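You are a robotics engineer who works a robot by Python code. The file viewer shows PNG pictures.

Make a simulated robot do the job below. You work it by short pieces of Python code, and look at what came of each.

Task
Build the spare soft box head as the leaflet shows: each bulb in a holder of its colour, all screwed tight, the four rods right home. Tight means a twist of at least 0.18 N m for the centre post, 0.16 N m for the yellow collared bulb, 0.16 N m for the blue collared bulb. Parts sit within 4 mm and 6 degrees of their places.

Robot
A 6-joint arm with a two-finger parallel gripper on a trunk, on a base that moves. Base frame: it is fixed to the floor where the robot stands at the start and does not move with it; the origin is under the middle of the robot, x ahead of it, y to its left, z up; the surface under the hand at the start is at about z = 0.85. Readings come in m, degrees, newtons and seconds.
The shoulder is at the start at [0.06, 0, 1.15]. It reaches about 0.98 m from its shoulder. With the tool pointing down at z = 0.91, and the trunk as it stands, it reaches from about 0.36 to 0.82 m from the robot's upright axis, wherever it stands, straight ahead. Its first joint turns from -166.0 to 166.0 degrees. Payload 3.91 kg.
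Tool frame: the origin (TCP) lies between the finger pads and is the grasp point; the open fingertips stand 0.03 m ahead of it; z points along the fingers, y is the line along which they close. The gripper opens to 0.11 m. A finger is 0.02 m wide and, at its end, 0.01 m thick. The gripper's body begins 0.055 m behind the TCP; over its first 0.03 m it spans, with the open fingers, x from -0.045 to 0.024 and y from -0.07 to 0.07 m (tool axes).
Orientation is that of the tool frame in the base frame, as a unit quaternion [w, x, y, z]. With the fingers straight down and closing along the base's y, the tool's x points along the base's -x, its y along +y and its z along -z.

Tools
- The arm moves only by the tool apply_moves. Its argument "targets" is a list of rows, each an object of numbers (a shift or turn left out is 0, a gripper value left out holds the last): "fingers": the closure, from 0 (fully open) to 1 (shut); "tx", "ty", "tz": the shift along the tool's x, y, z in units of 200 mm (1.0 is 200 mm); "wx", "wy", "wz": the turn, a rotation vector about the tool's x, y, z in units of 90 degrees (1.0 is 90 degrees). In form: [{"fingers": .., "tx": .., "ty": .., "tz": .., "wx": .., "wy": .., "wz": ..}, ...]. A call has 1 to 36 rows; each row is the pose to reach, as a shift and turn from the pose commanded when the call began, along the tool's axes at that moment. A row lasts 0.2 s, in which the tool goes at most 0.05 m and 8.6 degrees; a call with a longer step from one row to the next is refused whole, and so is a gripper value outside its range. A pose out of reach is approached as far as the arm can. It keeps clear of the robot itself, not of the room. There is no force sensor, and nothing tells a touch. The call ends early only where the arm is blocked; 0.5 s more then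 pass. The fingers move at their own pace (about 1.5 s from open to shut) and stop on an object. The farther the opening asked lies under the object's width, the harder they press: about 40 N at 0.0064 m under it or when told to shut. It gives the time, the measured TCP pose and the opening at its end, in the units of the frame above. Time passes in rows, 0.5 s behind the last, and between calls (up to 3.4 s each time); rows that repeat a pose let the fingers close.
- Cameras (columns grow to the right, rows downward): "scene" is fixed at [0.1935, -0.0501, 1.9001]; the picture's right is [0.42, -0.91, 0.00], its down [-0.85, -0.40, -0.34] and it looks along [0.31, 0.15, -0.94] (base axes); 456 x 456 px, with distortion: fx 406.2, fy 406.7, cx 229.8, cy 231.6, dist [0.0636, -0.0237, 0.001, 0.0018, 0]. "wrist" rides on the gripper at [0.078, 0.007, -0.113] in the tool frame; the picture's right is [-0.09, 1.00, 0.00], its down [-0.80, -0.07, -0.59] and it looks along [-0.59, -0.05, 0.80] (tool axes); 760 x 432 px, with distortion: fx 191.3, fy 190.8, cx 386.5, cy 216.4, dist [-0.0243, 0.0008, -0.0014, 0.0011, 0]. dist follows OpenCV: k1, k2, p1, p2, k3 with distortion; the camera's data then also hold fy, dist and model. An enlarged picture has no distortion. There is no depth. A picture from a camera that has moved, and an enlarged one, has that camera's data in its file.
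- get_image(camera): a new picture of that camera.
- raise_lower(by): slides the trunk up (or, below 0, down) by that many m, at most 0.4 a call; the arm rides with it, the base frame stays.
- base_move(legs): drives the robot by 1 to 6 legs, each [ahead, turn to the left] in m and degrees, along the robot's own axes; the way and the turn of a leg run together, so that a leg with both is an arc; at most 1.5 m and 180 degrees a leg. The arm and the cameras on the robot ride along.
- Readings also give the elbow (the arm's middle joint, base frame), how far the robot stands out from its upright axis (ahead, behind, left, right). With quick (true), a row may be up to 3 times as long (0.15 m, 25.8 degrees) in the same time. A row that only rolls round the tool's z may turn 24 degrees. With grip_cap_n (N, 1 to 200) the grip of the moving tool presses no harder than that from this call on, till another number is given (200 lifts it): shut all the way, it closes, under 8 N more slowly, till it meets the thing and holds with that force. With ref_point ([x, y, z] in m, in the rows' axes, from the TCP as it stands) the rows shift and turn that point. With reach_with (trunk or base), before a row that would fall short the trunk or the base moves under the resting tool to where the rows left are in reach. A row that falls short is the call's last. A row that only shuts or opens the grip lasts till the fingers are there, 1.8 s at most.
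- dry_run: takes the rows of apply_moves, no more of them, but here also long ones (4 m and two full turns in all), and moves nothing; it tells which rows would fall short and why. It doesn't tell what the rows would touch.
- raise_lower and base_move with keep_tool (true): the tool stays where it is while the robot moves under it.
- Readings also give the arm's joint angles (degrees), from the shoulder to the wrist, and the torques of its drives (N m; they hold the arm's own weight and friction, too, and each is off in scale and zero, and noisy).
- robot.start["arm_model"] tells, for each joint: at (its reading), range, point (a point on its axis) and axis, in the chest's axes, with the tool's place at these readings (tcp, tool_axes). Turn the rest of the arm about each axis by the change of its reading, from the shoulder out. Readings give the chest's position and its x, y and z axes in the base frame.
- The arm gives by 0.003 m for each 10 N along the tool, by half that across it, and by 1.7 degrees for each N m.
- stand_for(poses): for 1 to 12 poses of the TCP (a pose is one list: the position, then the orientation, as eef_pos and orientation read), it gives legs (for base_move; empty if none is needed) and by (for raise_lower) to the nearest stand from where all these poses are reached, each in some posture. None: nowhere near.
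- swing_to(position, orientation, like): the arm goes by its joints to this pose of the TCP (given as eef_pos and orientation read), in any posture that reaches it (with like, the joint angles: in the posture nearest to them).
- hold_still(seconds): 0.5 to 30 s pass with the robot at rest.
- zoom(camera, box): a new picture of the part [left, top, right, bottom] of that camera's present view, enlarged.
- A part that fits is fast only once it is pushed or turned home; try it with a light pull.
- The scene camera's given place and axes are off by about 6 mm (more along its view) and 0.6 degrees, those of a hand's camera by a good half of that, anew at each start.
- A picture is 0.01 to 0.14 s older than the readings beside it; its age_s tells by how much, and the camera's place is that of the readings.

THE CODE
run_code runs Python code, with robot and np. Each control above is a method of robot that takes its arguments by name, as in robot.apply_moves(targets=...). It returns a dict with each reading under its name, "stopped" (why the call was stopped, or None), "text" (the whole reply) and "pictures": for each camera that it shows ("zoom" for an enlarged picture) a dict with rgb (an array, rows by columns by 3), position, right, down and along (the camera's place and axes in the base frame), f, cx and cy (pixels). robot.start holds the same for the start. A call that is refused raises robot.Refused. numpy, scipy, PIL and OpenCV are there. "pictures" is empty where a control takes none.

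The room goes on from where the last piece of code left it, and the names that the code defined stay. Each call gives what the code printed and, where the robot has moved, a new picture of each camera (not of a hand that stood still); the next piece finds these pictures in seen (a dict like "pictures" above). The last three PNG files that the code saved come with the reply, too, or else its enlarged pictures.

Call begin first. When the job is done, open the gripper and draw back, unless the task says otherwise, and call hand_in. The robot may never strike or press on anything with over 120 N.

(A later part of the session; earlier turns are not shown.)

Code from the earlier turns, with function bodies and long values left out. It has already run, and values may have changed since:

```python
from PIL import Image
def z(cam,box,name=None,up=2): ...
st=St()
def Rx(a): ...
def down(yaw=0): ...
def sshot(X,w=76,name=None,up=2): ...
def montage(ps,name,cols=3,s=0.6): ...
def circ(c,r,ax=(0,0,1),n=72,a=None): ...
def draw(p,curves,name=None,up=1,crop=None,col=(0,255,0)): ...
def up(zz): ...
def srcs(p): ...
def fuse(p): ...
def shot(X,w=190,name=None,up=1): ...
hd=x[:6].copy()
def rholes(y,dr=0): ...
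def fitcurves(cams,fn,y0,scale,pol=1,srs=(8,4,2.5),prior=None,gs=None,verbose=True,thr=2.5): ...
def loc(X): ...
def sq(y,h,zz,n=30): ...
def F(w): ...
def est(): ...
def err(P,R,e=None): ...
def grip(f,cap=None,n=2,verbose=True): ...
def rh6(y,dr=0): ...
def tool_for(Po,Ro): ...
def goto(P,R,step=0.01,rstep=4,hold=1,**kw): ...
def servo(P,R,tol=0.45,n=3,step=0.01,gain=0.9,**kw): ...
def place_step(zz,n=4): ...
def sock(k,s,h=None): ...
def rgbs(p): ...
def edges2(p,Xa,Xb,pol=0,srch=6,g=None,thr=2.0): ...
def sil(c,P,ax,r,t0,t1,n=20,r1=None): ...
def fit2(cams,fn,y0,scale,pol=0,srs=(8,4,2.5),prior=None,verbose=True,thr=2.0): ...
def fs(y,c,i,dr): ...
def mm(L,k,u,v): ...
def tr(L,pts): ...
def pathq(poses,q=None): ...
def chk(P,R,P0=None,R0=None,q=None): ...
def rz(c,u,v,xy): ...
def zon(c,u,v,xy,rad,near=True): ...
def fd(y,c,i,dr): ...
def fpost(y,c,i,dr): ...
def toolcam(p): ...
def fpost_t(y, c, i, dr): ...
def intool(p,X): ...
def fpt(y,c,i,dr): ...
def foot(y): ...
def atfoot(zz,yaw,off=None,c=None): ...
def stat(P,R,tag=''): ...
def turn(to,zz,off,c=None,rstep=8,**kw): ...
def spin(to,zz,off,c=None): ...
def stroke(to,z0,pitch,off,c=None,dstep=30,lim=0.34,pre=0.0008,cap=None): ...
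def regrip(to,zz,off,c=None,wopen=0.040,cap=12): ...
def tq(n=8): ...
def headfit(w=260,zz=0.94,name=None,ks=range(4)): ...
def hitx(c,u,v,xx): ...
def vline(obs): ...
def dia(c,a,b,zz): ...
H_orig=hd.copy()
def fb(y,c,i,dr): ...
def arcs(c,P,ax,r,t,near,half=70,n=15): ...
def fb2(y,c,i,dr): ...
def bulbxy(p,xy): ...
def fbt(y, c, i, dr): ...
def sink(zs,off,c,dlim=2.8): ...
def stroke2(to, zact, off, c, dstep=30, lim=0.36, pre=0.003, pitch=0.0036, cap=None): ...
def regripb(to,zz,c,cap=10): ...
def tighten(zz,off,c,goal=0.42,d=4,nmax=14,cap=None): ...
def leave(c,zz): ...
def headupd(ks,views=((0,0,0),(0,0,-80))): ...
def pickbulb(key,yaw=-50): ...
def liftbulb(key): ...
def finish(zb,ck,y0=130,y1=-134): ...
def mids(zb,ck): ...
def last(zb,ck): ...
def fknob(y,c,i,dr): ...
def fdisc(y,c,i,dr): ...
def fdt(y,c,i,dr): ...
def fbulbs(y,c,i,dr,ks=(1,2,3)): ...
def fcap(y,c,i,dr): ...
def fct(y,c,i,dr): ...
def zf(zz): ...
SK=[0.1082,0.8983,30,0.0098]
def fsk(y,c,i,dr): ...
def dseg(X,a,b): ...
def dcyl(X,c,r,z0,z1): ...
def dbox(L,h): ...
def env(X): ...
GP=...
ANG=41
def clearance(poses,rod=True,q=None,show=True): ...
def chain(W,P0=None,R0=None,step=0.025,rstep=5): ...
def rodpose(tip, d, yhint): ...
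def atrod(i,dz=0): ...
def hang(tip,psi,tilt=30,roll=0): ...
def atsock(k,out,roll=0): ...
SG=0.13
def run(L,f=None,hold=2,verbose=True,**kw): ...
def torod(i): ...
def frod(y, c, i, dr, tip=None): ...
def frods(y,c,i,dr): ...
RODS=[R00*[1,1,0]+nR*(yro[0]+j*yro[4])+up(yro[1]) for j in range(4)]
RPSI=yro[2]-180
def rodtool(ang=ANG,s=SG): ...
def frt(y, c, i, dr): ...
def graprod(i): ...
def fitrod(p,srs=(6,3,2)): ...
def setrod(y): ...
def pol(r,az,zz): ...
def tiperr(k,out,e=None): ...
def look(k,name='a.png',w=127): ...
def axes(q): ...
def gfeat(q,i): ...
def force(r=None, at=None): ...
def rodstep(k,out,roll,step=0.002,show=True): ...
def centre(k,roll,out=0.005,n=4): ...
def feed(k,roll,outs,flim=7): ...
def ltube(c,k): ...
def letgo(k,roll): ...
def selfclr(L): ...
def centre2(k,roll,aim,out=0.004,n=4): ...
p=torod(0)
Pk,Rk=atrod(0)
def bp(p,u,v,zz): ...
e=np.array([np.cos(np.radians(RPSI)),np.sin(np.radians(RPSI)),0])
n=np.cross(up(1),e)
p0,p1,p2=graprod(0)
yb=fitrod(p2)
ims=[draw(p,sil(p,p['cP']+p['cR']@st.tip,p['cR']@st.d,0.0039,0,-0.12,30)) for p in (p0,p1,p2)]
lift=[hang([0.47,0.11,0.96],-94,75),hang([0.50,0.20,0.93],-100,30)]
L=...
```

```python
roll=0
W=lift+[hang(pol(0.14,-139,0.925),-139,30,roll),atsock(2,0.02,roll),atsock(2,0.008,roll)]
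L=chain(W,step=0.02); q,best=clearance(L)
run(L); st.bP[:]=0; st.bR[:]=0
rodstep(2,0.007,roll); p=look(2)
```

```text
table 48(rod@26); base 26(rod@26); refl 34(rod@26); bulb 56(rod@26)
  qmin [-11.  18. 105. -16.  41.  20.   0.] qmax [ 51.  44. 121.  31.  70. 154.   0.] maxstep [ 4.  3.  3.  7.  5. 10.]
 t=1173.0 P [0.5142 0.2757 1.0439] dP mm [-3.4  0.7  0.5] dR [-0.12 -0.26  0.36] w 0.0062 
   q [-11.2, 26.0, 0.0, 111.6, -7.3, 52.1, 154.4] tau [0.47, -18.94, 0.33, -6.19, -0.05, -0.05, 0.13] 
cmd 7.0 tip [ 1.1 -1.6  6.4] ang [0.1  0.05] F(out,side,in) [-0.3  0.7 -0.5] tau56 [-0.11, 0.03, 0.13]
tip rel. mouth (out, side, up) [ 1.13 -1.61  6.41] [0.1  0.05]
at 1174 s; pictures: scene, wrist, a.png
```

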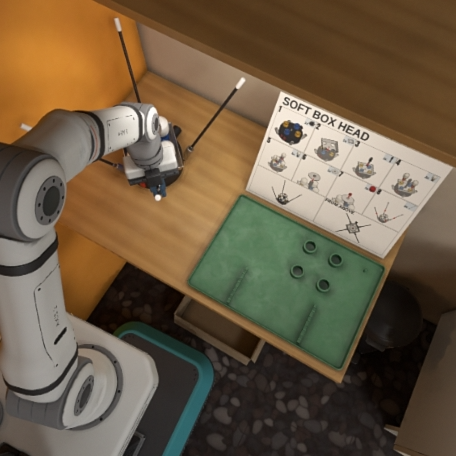

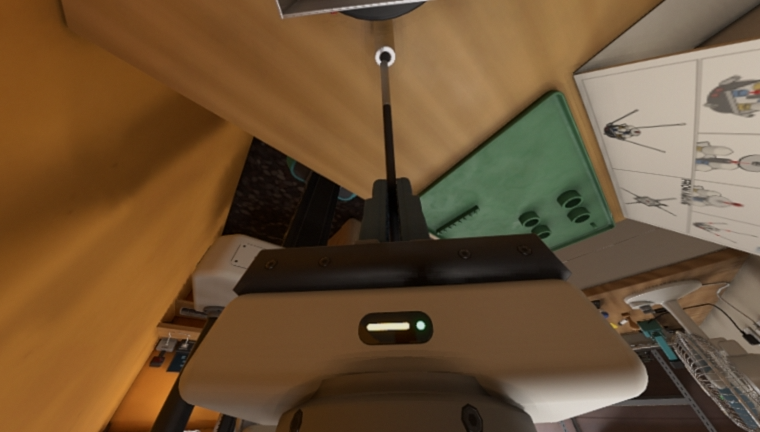

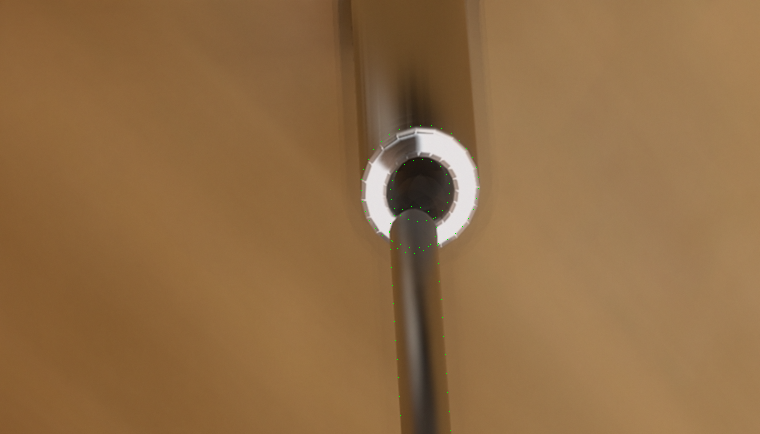

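```python
centre2(2,roll,np.array([1.2,0.2]))
o,te,Fl=feed(2,roll,[0.002,-0.001,-0.004,-0.008,-0.012])
look(2,'b.png')
if o==-0.012 and Fl[2]<4:
    print(feed(2,roll,[-0.018,-0.024,-0.030,-0.034,-0.037,-0.039,-0.041,-0.043,-0.045,-0.047,-0.049],flim=12))
    p=look(2)
```

```text
cmd 4.0 tip [ 2.1 -2.   4.7] ang [0.11 0.02] F(out,side,in) [-0.2 -0.7 -0.9] tau56 [-0.09, 0.01, 0.2]
cmd 4.0 tip [ 0.6 -0.4  3.8] ang [0.14 0.05] F(out,side,in) [-0.8 -0.7 -2.3] tau56 [-0.08, 0.15, 0.16]
cmd 4.0 tip [ 0.6 -0.3  3.6] ang [0.14 0.05] F(out,side,in) [-0.7  1.   1. ] tau56 [-0.09, 0.03, 0.18]
cmd 4.0 tip [1.9 1.  3.6] ang [0.15 0.04] F(out,side,in) [-0.2 -0.3 -2.1] tau56 [-0.09, 0.07, 0.12]
cmd 2.0 tip [1.4 0.3 1.9] ang [0.12 0.03] F(out,side,in) [-0.1 -1.7 -2.7] tau56 [-0.06, 0.09, 0.19]
cmd -1.0 tip [ 0.7  0.7 -1.3] ang [0.17 0.02] F(out,side,in) [-0.2 -1.3 -1.5] tau56 [-0.13, 0.01, 0.24]
cmd -4.0 tip [ 2.2  1.  -4.1] ang [0.02 0.15] F(out,side,in) [-0.8  1.5  0.8] tau56 [-0.07, -0.02, 0.12]
cmd -8.0 tip [ 2.2  0.3 -9.4] ang [0.09 0.19] F(out,side,in) [-0.5  1.6  0.6] tau56 [-0.08, -0.01, 0.16]
cmd -12.0 tip [  2.1   0.5 -12.1] ang [-0.25  0.  ] F(out,side,in) [-1.2  2.3  0.5] tau56 [-0.43, -0.1, 0.32]
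tip rel. mouth (out, side, up) [  2.08   0.55 -12.14] [-0.25  0.  ]
cmd -18.0 tip [  1.4   0.8 -18.2] ang [-0.34  0.19] F(out,side,in) [-1.   4.1  0.1] tau56 [-0.35, -0.51, 0.31]
cmd -24.0 tip [  2.2  -0.  -24.7] ang [-0.48  0.11] F(out,side,in) [-2.6  2.5  1.3] tau56 [-0.41, -0.6, 0.36]
cmd -30.0 tip [  1.8   1.  -30. ] ang [-0.43  0.04] F(out,side,in) [-1.9  4.6  0.8] tau56 [-0.26, -0.67, 0.33]
cmd -34.0 tip [  2.1   0.7 -34.4] ang [-0.22 -0.09] F(out,side,in) [-1.7  1.6 -2.3] tau56 [-0.41, -0.31, 0.31]
cmd -37.0 tip [  1.7   0.6 -38.3] ang [-0.27  0.06] F(out,side,in) [-1.5  1.7 -1.6] tau56 [-0.01, -0.44, 0.18]
cmd -39.0 tip [  2.5   0.  -40.3] ang [-0.08  0.04] F(out,side,in) [-0.8  1.5  0.1] tau56 [-0.08, -0.34, 0.2]
cmd -41.0 tip [  2.1   0.6 -41.3] ang [-0.2   0.01] F(out,side,in) [-1.8  0.7  0.6] tau56 [-0.22, -0.43, 0.28]
cmd -43.0 tip [  1.8   0.6 -42. ] ang [-0.19  0.25] F(out,side,in) [-2.3  0.2  2.7] tau56 [-0.15, -0.84, 0.27]
cmd -45.0 tip [  1.9   0.6 -42.3] ang [-0.18  0.32] F(out,side,in) [-0.6  3.1  7.2] tau56 [0.06, -1.62, 0.27]
cmd -47.0 tip [  2.    0.7 -42.4] ang [-0.09  0.2 ] F(out,side,in) [ 0.4  1.3 12.4] tau56 [0.28, -1.94, 0.22]
(-0.047, array([  2.0134,   0.7063, -42.3849]), array([ 0.3634,  1.3368, 12.3951]))
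tip rel. mouth (out, side, up) [  2.01   0.71 -42.38] [-0.09  0.2 ]
at 1187 s; pictures: scene, wrist, b.png, a.png
```

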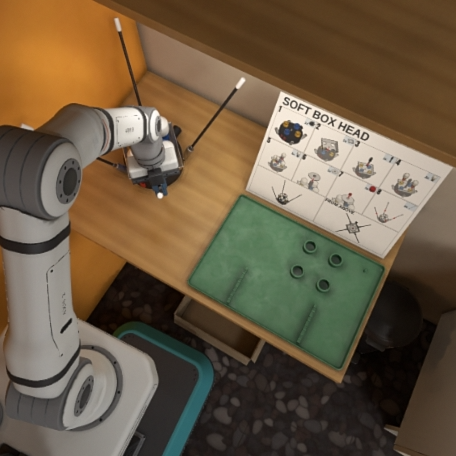

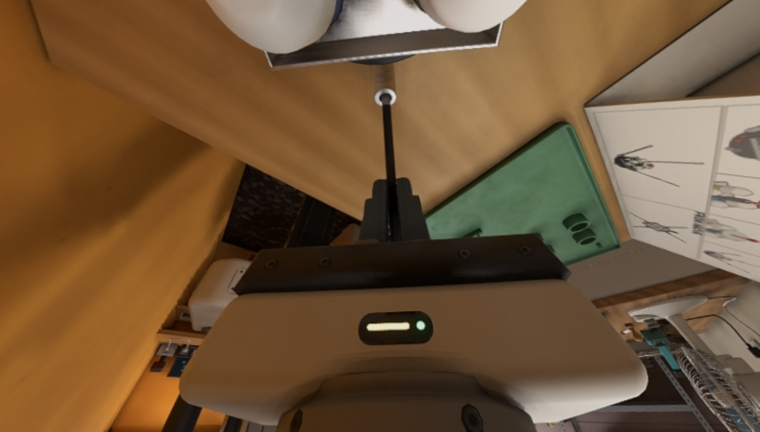

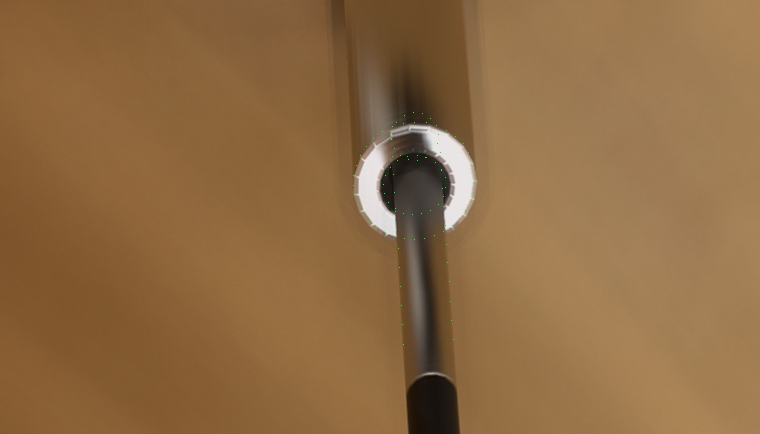

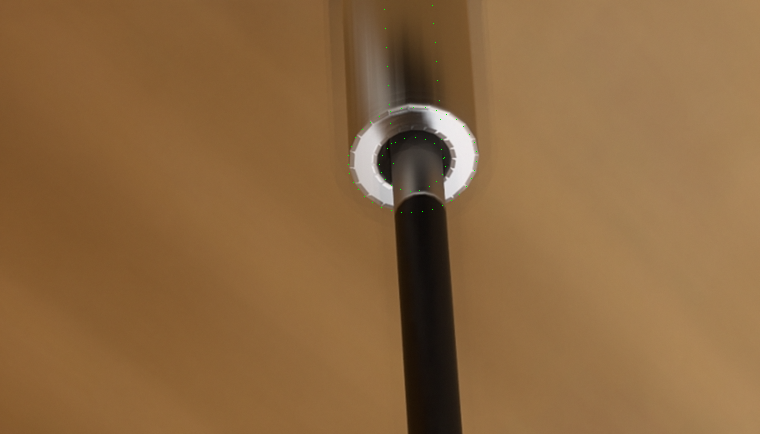

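```python
rodstep(2,-0.044,roll)
z('scene',[355.,170.,431.,246.],'a.png',2)
z('scene',[245.,85.,456.,265.],'b.png',2)
z('wrist',[590.,100.,760.,270.],'c.png',1)
```

```text
cmd -44.0 tip [  2.4   0.7 -42.4] ang [-0.04  0.15] F(out,side,in) [-0.7  3.4  5. ] tau56 [-0.06, -0.82, 0.27]
at 1187 s; pictures: scene, wrist, a.png, b.png, c.png
```

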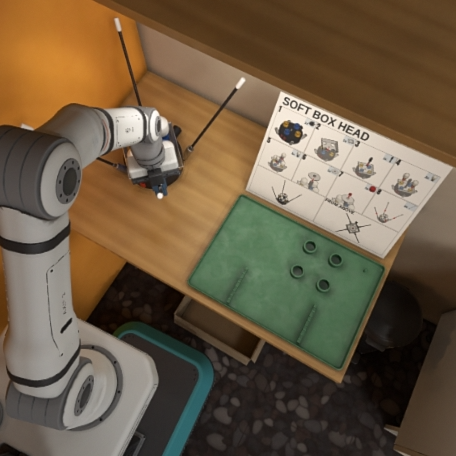

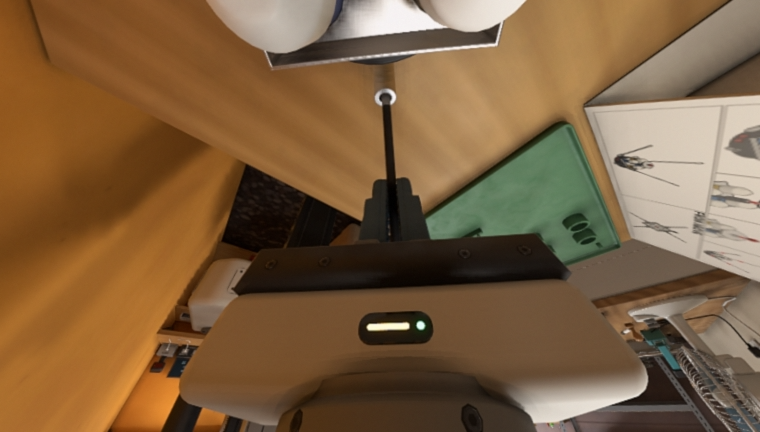

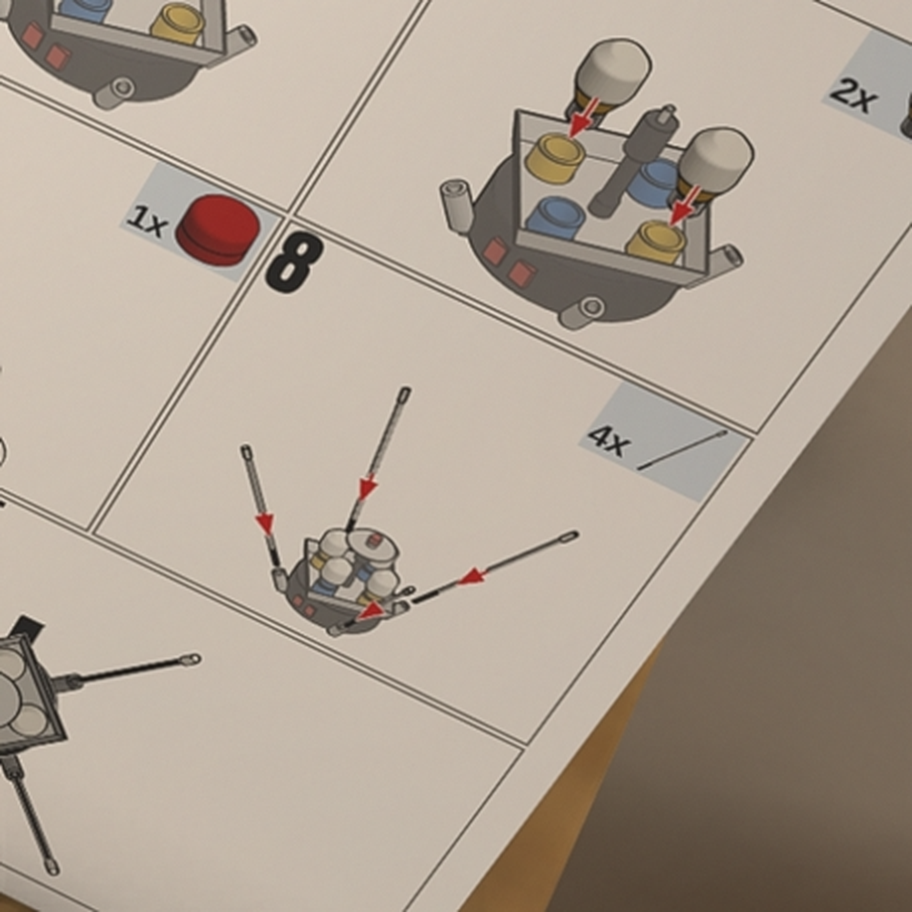

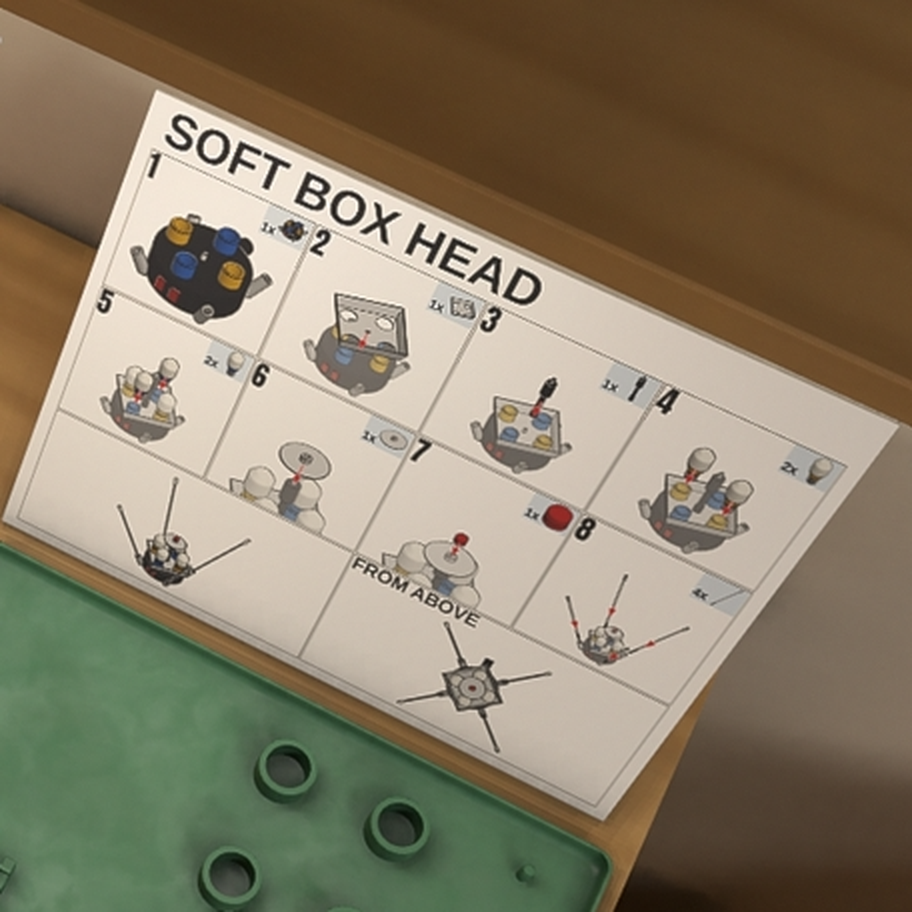

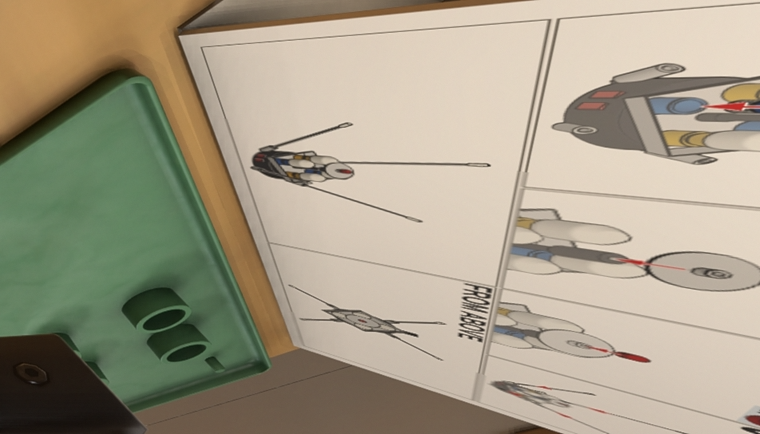

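```python
letgo(2,roll)
print(st.P, st.rods)
for W in ([([0.565,0.275,1.055],st.R),([0.58,0.20,1.07],down(-130)),([0.55,0.10,1.08],down(-110))],
          [([0.53,0.335,1.06],st.R),([0.48,0.375,1.07],st.R),([0.40,0.37,1.09],down(-139))]):
    L=chain(W,step=0.015); q,best=clearance(L,rod=False)
print(GP)
```

```text
cmd -42.5 tip [  2.5   0.6 -42. ] ang [-0.15  0.13] F(out,side,in) [-1.7  2.   4. ] tau56 [-0.18, -0.73, 0.34]
cmd -41.0 tip [  2.7   0.3 -41.6] ang [-0.2   0.05] F(out,side,in) [-2.1  1.  -1.3] tau56 [-0.26, -0.16, 0.27]
tip rel. mouth (out, side, up) [  2.67   0.26 -41.59] [-0.2   0.05]
 t=1191.3 P [0.5422 0.297  1.0449] dP mm [-1.6  1.1 -0.2] dR [-0.14  0.1   0.23] w 0.0216 
   q [-12.8, 29.4, 0.0, 105.2, -6.7, 55.5, 155.5] tau [0.33, -19.02, 0.4, -6.84, -0.11, 0.1, 0.13] 
[0.5438 0.2959 1.0451] [0, 3, 1, 2]
  shelf 47(forearm@8); rods 18(finger@0)
  qmin [-12.  24. 101.  -7.  48.  97.   0.] qmax [ 13.  31. 108.  -0.  58. 155.   0.] maxstep [2. 1. 1. 2. 2. 5.]
  rods 23(finger@0)
  qmin [-26.   8. 105.  -6.  43. 157.   0.] qmax [-14.  29. 130.   0.  58. 165.   0.] maxstep [2. 3. 3. 1. 3. 1.]
[([-0.041, np.float64(-0.066), -0.059], 0.004, 'body'), ([-0.041, np.float64(-0.066), -0.085], 0.004, 'body'), ([-0.041, np.float64(-0.066), -0.105], 0.004, 'body'), ([-0.041, np.float64(-0.044), -0.059], 0.004, 'body'), ([-0.041, np.float64(-0.044), -0.085], 0.004, 'body'), ([-0.041, np.float64(-0.044), -0.105], 0.004, 'body'), ([-0.041, np.float64(-0.022), -0.059], 0.004, 'body'), ([-0.041, np.float64(-0.022), -0.085], 0.004, 'body'), ([-0.041, np.float64(-0.022), -0.105], 0.004, 'body'), ([-0.041, np.float64(0.0), -0.059], 0.004, 'body'), ([-0.041, np.float64(0.0), -0.085], 0.004, 'body'), ([-0.041, np.float64(0.0), -0.105], 0.004, 'body'), ([-0.041, np.float64(0.022000000000000006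), -0.059], 0.004, 'body'), ([-0.041, np.float64(0.022000000000000006), -0.085], 0.004, 'body'), ([-0.041, np.float64(0.022000000000000006), -0.105], 0.004, 'body'), ([-0.041, np.float64(0.04400000000000001), -0.059], 0.004, 'body'), ([-0.041, np.float64(0.04400000000000001), -0.085], 0.004, 'body'), ([-0.041, np.float64(0.04400000000000001), -0.105], 0.004, 'body'), ([-0.041, np.float64(0.066), -0.059], 0.004, 'body'), ([-0.041, np.float64(0.066), -0.085], 0.004, 'body'), ([-0.041, np.float64(0.066), -0.105], 0.004, 'body'), ([0.02, np.float64(-0.066), -0.059], 0.004, 'body'), ([0.02, np.float64(-0.066), -0.085], 0.004, 'body'), ([0.02, np.float64(-0.066), -0.105], 0.004, 'body'), ([0.02, np.float64(-0.044), -0.059], 0.004, 'body'), ([0.02, np.float64(-0.044), -0.085], 0.004, 'body'), ([0.02, np.float64(-0.044), -0.105], 0.004, 'body'), ([0.02, np.float64(-0.022), -0.059], 0.004, 'body'), ([0.02, np.float64(-0.022), -0.085], 0.004, 'body'), ([0.02, np.float64(-0.022), -0.105], 0.004, 'body'), ([0.02, np.float64(0.0), -0.059], 0.004, 'body'), ([0.02, np.float64(0.0), -0.085], 0.004, 'body'), ([0.02, np.float64(0.0), -0.105], 0.004, 'body'), ([0.02, np.float64(0.022000000000000006), -0.059], 0.004, 'body'), ([0.02, np.float64(0.022000000000000006), -0.085], 0.004, 'body'), ([0.02, np.float64(0.022000000000000006), -0.105], 0.004, 'body'), ([0.02, np.float64(0.04400000000000001), -0.059], 0.004, 'body'), ([0.02, np.float64(0.04400000000000001), -0.085], 0.004, 'body'), ([0.02, np.float64(0.04400000000000001), -0.105], 0.004, 'body'), ([0.02, np.float64(0.066), -0.059], 0.004, 'body'), ([0.02, np.float64(0.066), -0.085], 0.004, 'body'), ([0.02, np.float64(0.066), -0.105], 0.004, 'body'), ([0, -0.012, np.float64(-0.05)], 0.011, 'finger'), ([0, -0.012, np.float64(-0.0358)], 0.011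, 'finger'), ([0, -0.012, np.float64(-0.0216)], 0.011, 'finger'), ([0, -0.012, np.float64(-0.007400000000000004)], 0.011, 'finger'), ([0, -0.012, np.float64(0.0068000000000000005)], 0.011, 'finger'), ([0, -0.012, np.float64(0.021)], 0.011, 'finger'), ([0, 0.012, np.float64(-0.05)], 0.011, 'finger'), ([0, 0.012, np.float64(-0.0358)], 0.011, 'finger'), ([0, 0.012, np.float64(-0.0216)], 0.011, 'finger'), ([0, 0.012, np.float64(-0.007400000000000004)], 0.011, 'finger'), ([0, 0.012, np.float64(0.0068000000000000005)], 0.011, 'finger'), ([0, 0.012, np.float64(0.021)], 0.011, 'finger'), ([0.088, 0.005, -0.122], 0.028, 'cam'), ([0.06, 0.005, -0.135], 0.015, 'cam'), ([0, 0, -0.13], 0.05, 'wrist'), ([0, 0, -0.17], 0.05, 'wrist'), ([0, 0, -0.205], 0.062, 'wrist')]
at 1191 s; pictures: scene, wrist, a.png, b.png
```

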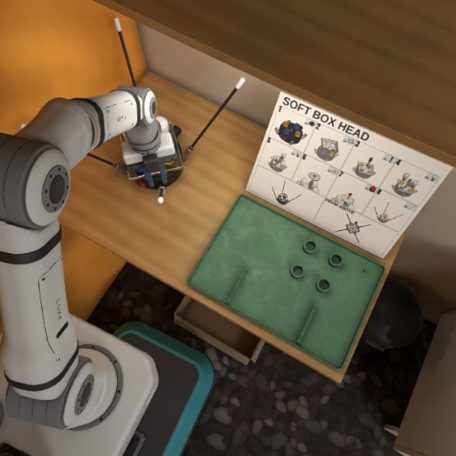

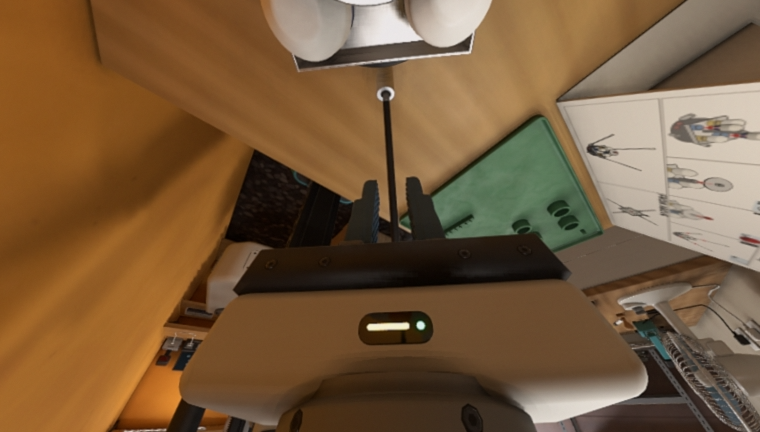

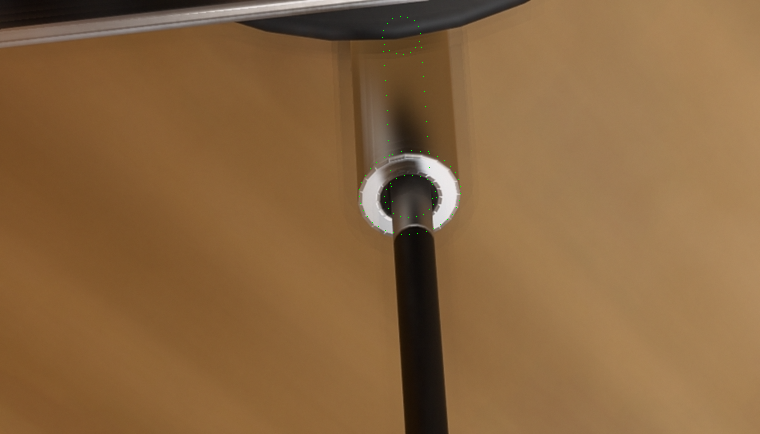

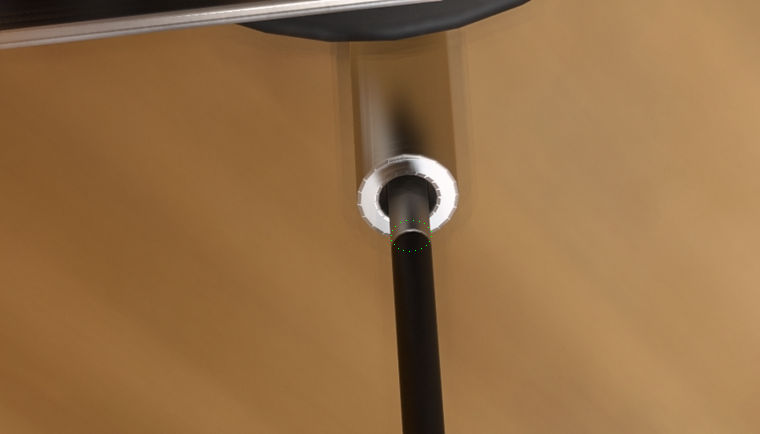

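```python
W=[([0.556,0.306,1.06],st.R),([0.585,0.27,1.06],down(-130)),([0.595,0.19,1.06],down(-110)),([0.57,0.08,1.07],down(-100))]
L=chain(W,step=0.012); q,best=clearance(L,rod=False)
assert min(v[0] for v in best.values())>0.02
run(L)
ps=[sshot(np.r_[hd[:2],0.97],230,'a.png',2), sshot(np.r_[hd[:2],0.95],100,'b.png',2)]
```

```text
shelf 48(forearm@16); rods 28(finger@0)
  qmin [-13.  27. 102.  -6.  48.  85.   0.] qmax [ 14.  30. 104.   0.  59. 156.   0.] maxstep [2. 1. 2. 2. 3. 5.]
 t=1196.4 P [0.569  0.0791 1.0687] dP mm [-1.  -0.9 -1.3] dR [ 0.1   0.24 -0.14] w 0.0216 
   q [14.4, 27.2, 0.0, 103.7, 0.1, 49.2, 85.0] tau [-0.17, -18.92, 0.15, -7.45, -0.02, -0.08, 0.22]
at 1196 s; pictures: scene, wrist, a.png, b.png
```

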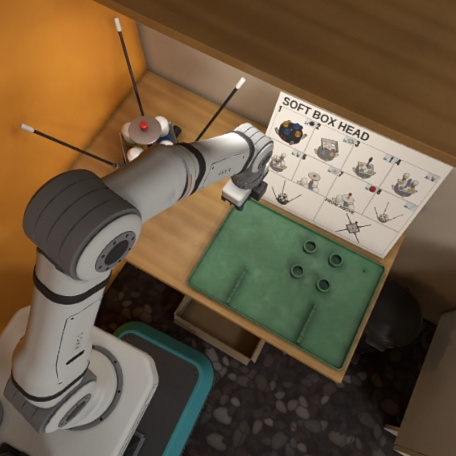

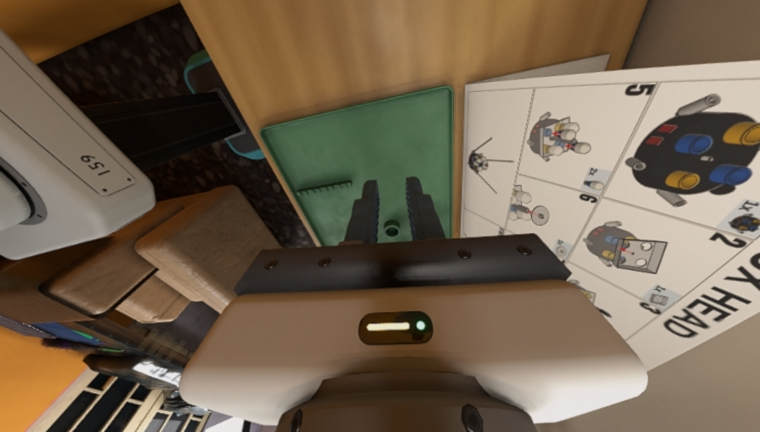

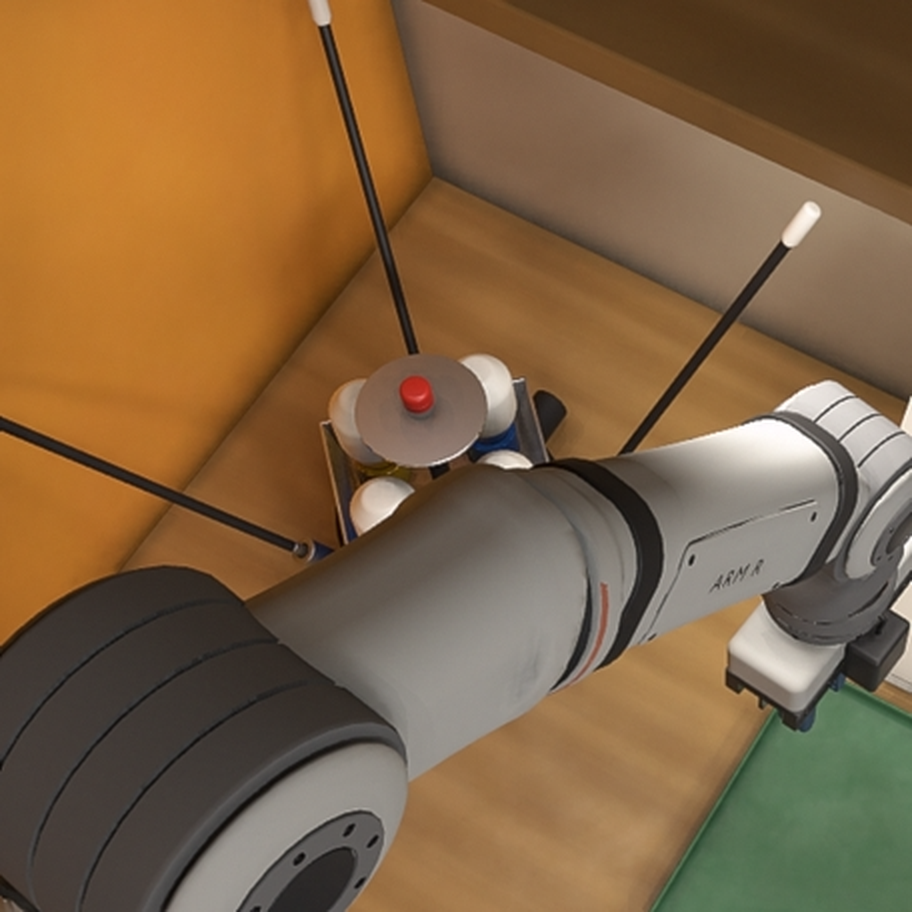

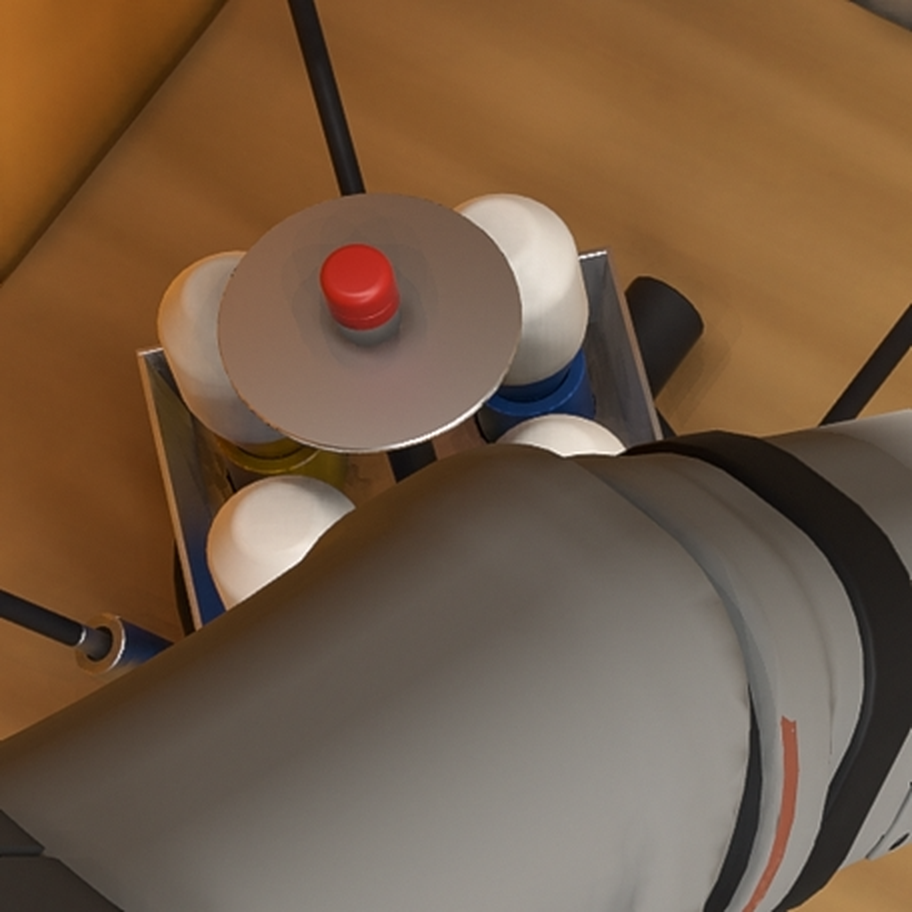

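```python
W=[([0.56,0.03,1.05],down(-60)),([0.60,0.06,0.97],down(-5))]
L=chain(W,step=0.02); q,best=clearance(L,rod=False)
assert min(v[0] for v in best.values())>0.02
run(L)
pa=shot(np.r_[hd[:2],0.96],240,'a.png',2)
pb=shot(sock(2,SK)[0],127); pc=shot(sock(3,SK)[0],127)
ims=[]
for k,p in ((2,pb),(3,pc)):
    M,ax=sock(k,SK); ims.append(draw(p,[circ(M,SK[3],ax,30),circ(M+ax*0.008,0.004,ax,16)]))
montage(ims,'b.png',cols=1,s=1)
```

```text
shelf 50(forearm@0)
  qmin [ 15.  28.  99.  -0.  41. -11.   0.] qmax [ 20.  40. 104.  -0.  49.  80.   0.] maxstep [1. 1. 1. 0. 1. 6.]
 t=1200.9 P [0.5986 0.0597 0.9697] dP mm [-1.4 -0.3 -0.3] dR [-0.01 -0.34  0.3 ] w 0.0216 
   q [15.5, 39.9, 0.0, 100.0, 0.1, 39.9, -11.6] tau [0.03, -22.2, 0.28, -6.12, 0.08, -0.16, 0.17]
at 1201 s; pictures: scene, wrist, a.png, b.png
```

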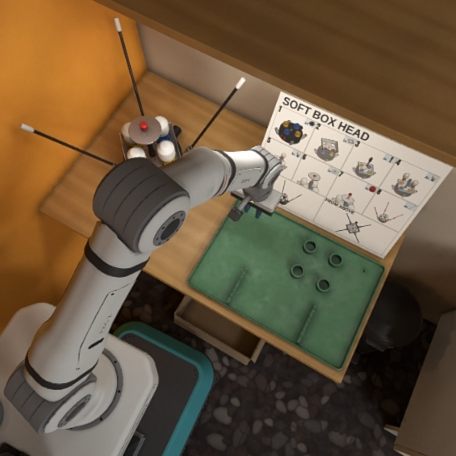

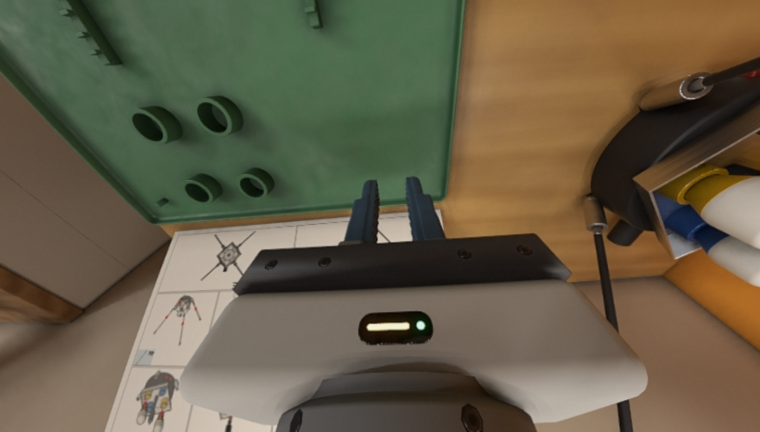

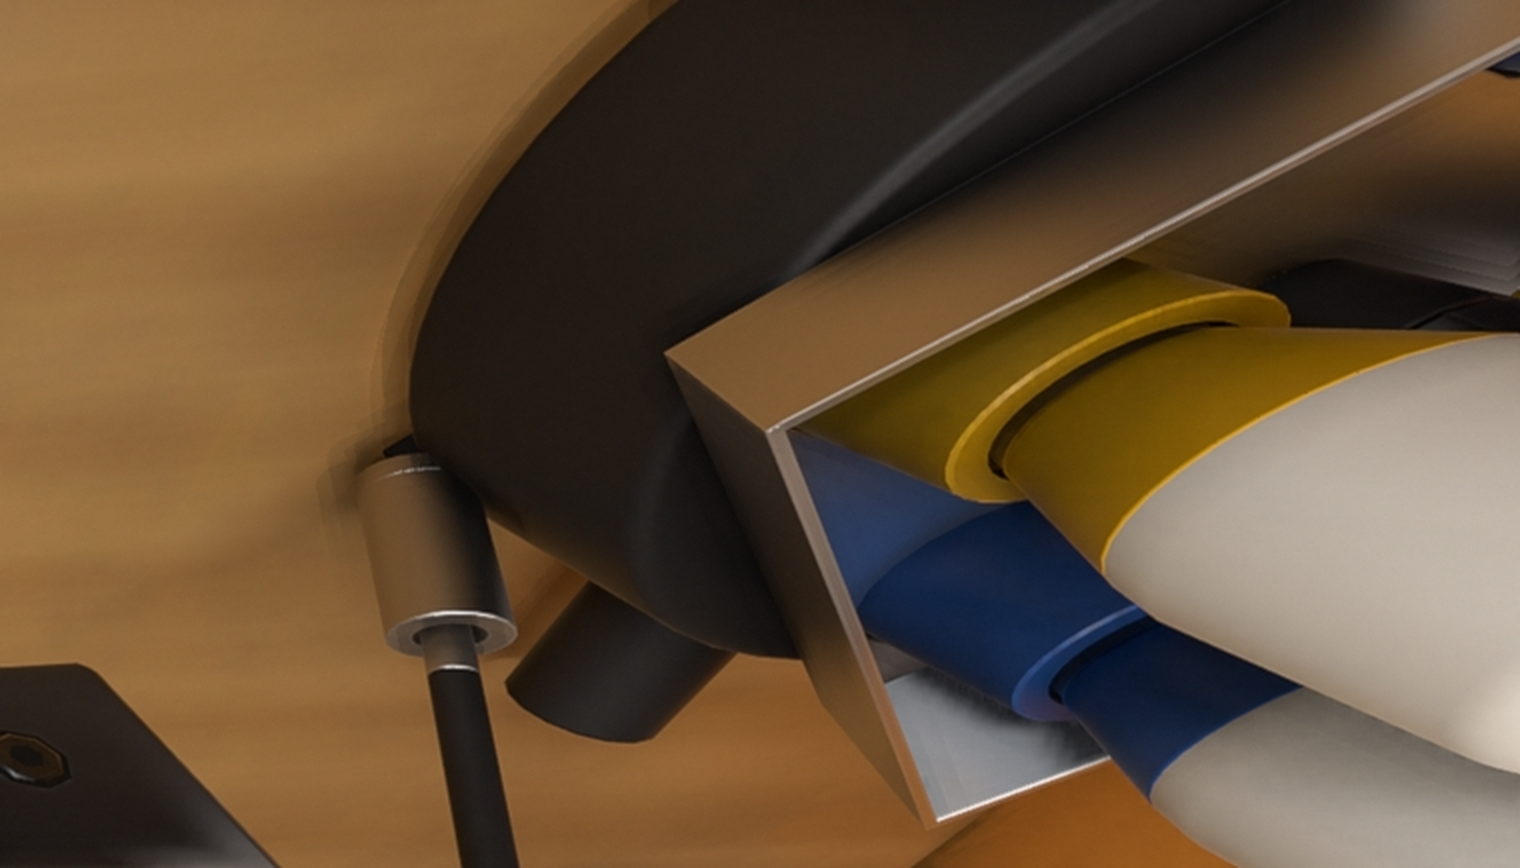

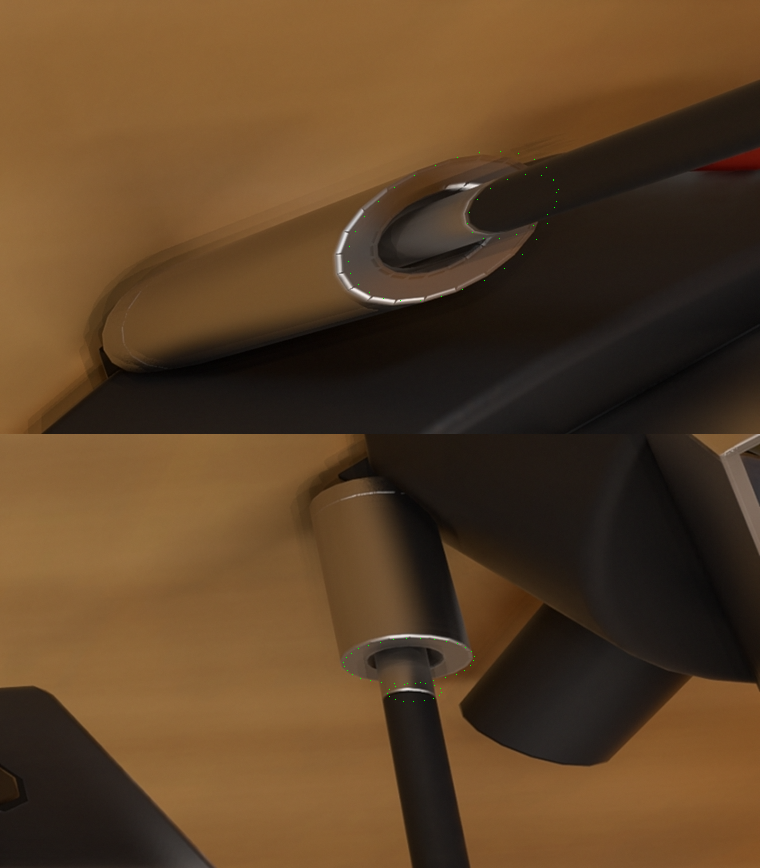

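```python
ims=[]
for k,p in ((2,pb),(3,pc)):
    M,ax=sock(k,SK); ims.append(draw(p,[circ(M,SK[3],ax,30),circ(M-ax*0.042,SK[3],ax,40),circ(M+ax*0.008,0.004,ax,16)]))
montage(ims,'b.png',cols=1,s=1.3)
W=[([0.56,0.02,1.05],down(-10)),([0.42,-0.08,1.12],down(-30))]
L=chain(W,step=0.02); q,best=clearance(L,rod=False)
run(L); grip(0.0,n=3)
robot.hold_still(seconds=2)
p1=sshot(np.r_[hd[:2],1.03],260); p2=sshot(np.r_[hd[:2],0.95],100,'c.png',2)
C=[]
for k in range(4):
    M,ax=sock(k,SK); C+=[np.array([M+ax*t for t in np.linspace(0,0.278,12)])]
draw(p1,C,'a.png',up=2)
print('head shift',np.linalg.norm(hd[:2]-H_orig[:2]))
```

```text
qmin [ 16.  16. 100.  -0.  42. -11.   0.] qmax [ 39.  38. 112.  -0.  52. -10.   0.] maxstep [2. 2. 2. 0. 2. 0.]
 t=1204.5 P [ 0.4184 -0.0794  1.1203] dP mm [-1.6  0.6  0.3] dR [-0.31 -0.27  0.2 ] w 0.0216 
   q [39.1, 15.6, 0.0, 112.7, 0.0, 51.4, -9.9] tau [-0.31, -14.87, 0.34, -7.44, -0.1, 0.01, 0.19] 
 t=1206.2 P [ 0.4186 -0.0795  1.1205] dP mm [-1.4  0.5  0.5] dR [-0.31 -0.27 -0.02] w 0.1096 
   q [39.1, 15.6, 0.0, 112.6, 0.0, 51.5, -9.8] tau [0.17, -16.05, 0.32, -7.56, 0.04, -0.1, 0.13] 
Traceback (most recent call last):
  File "code144", line 9, in <module>
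    p1=sshot(np.r_[hd[:2],1.03],260); p2=sshot(np.r_[hd[:2],0.95],100,'c.png',2)
  File "code13", line 17, in sshot
    return z('scene',[float(u-w/2),float(v-w/2),float(u+w/2),float(v+w/2)],name,up)
  File "code2", line 2, in z
    r=robot.zoom(camera=cam,box=box); p=r['pictures']['zoom']
Refused: -2.763220296710955 is not a number from 0 to 456
at 1208 s; pictures: scene, wrist, b.png
```

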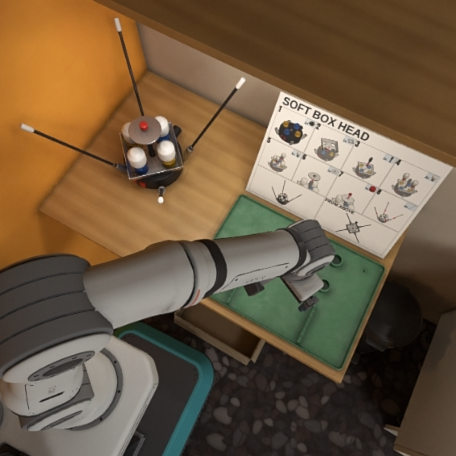

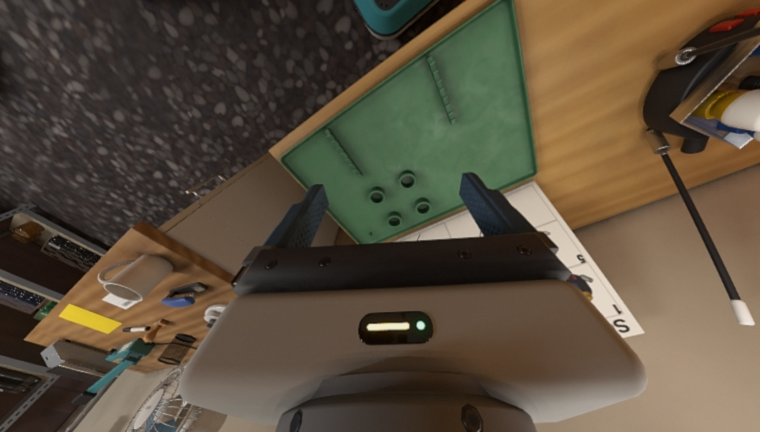

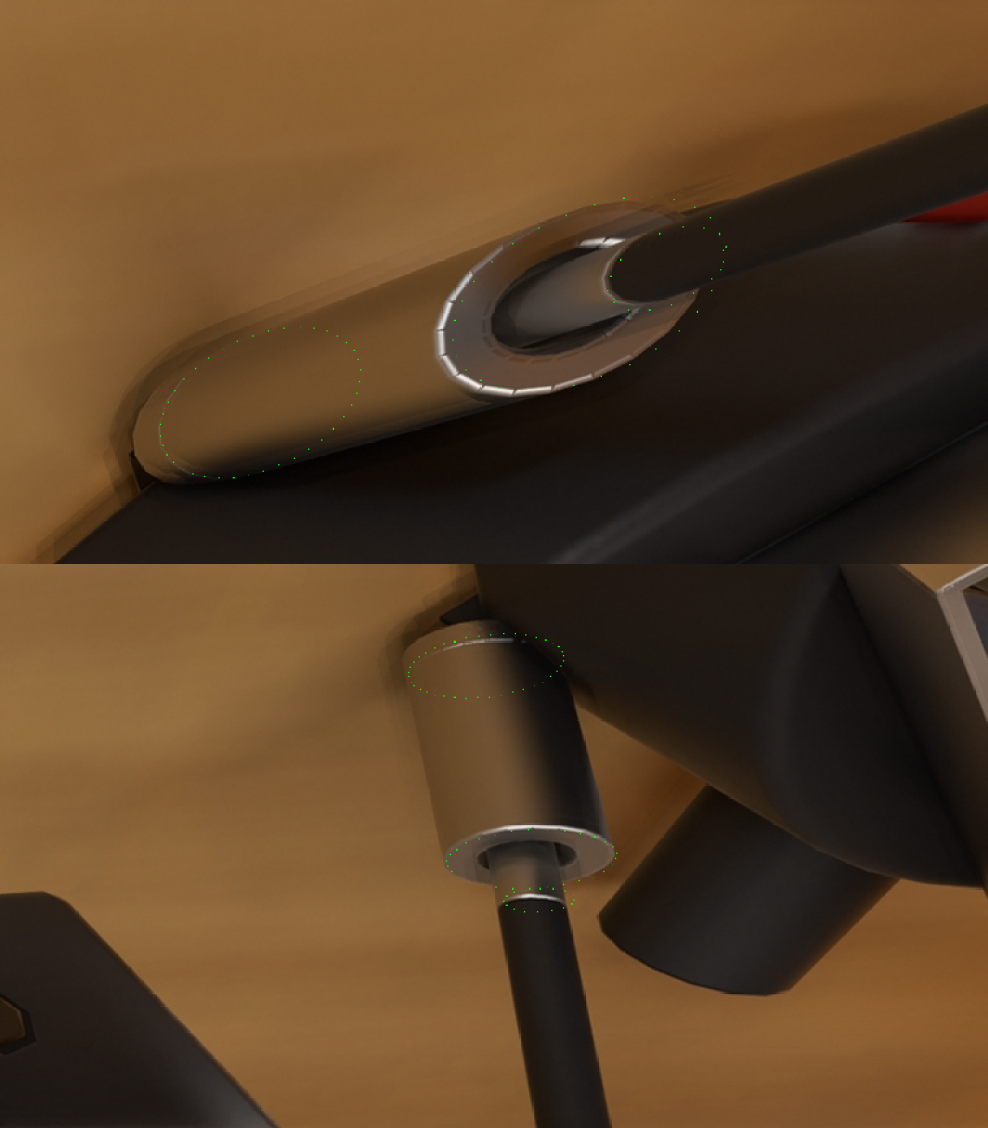

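```python
p1=z('scene',[5.,0.,265.,260.],'a.png',2); p2=sshot(np.r_[hd[:2],0.95],110,'c.png',2)
print('head shift',np.linalg.norm(hd[:2]-H_orig[:2]))
s0=np.array(robot.start['pictures']['scene']['rgb']); s1=np.array(seen['scene']['rgb'])
Image.fromarray(np.hstack([s0,s1]).astype(np.uint8)).resize((1368,684),Image.BICUBIC).save('b.png')
```

```text
head shift 0.036768277340185354
at 1208 s; pictures: a.png, c.png, b.png
```

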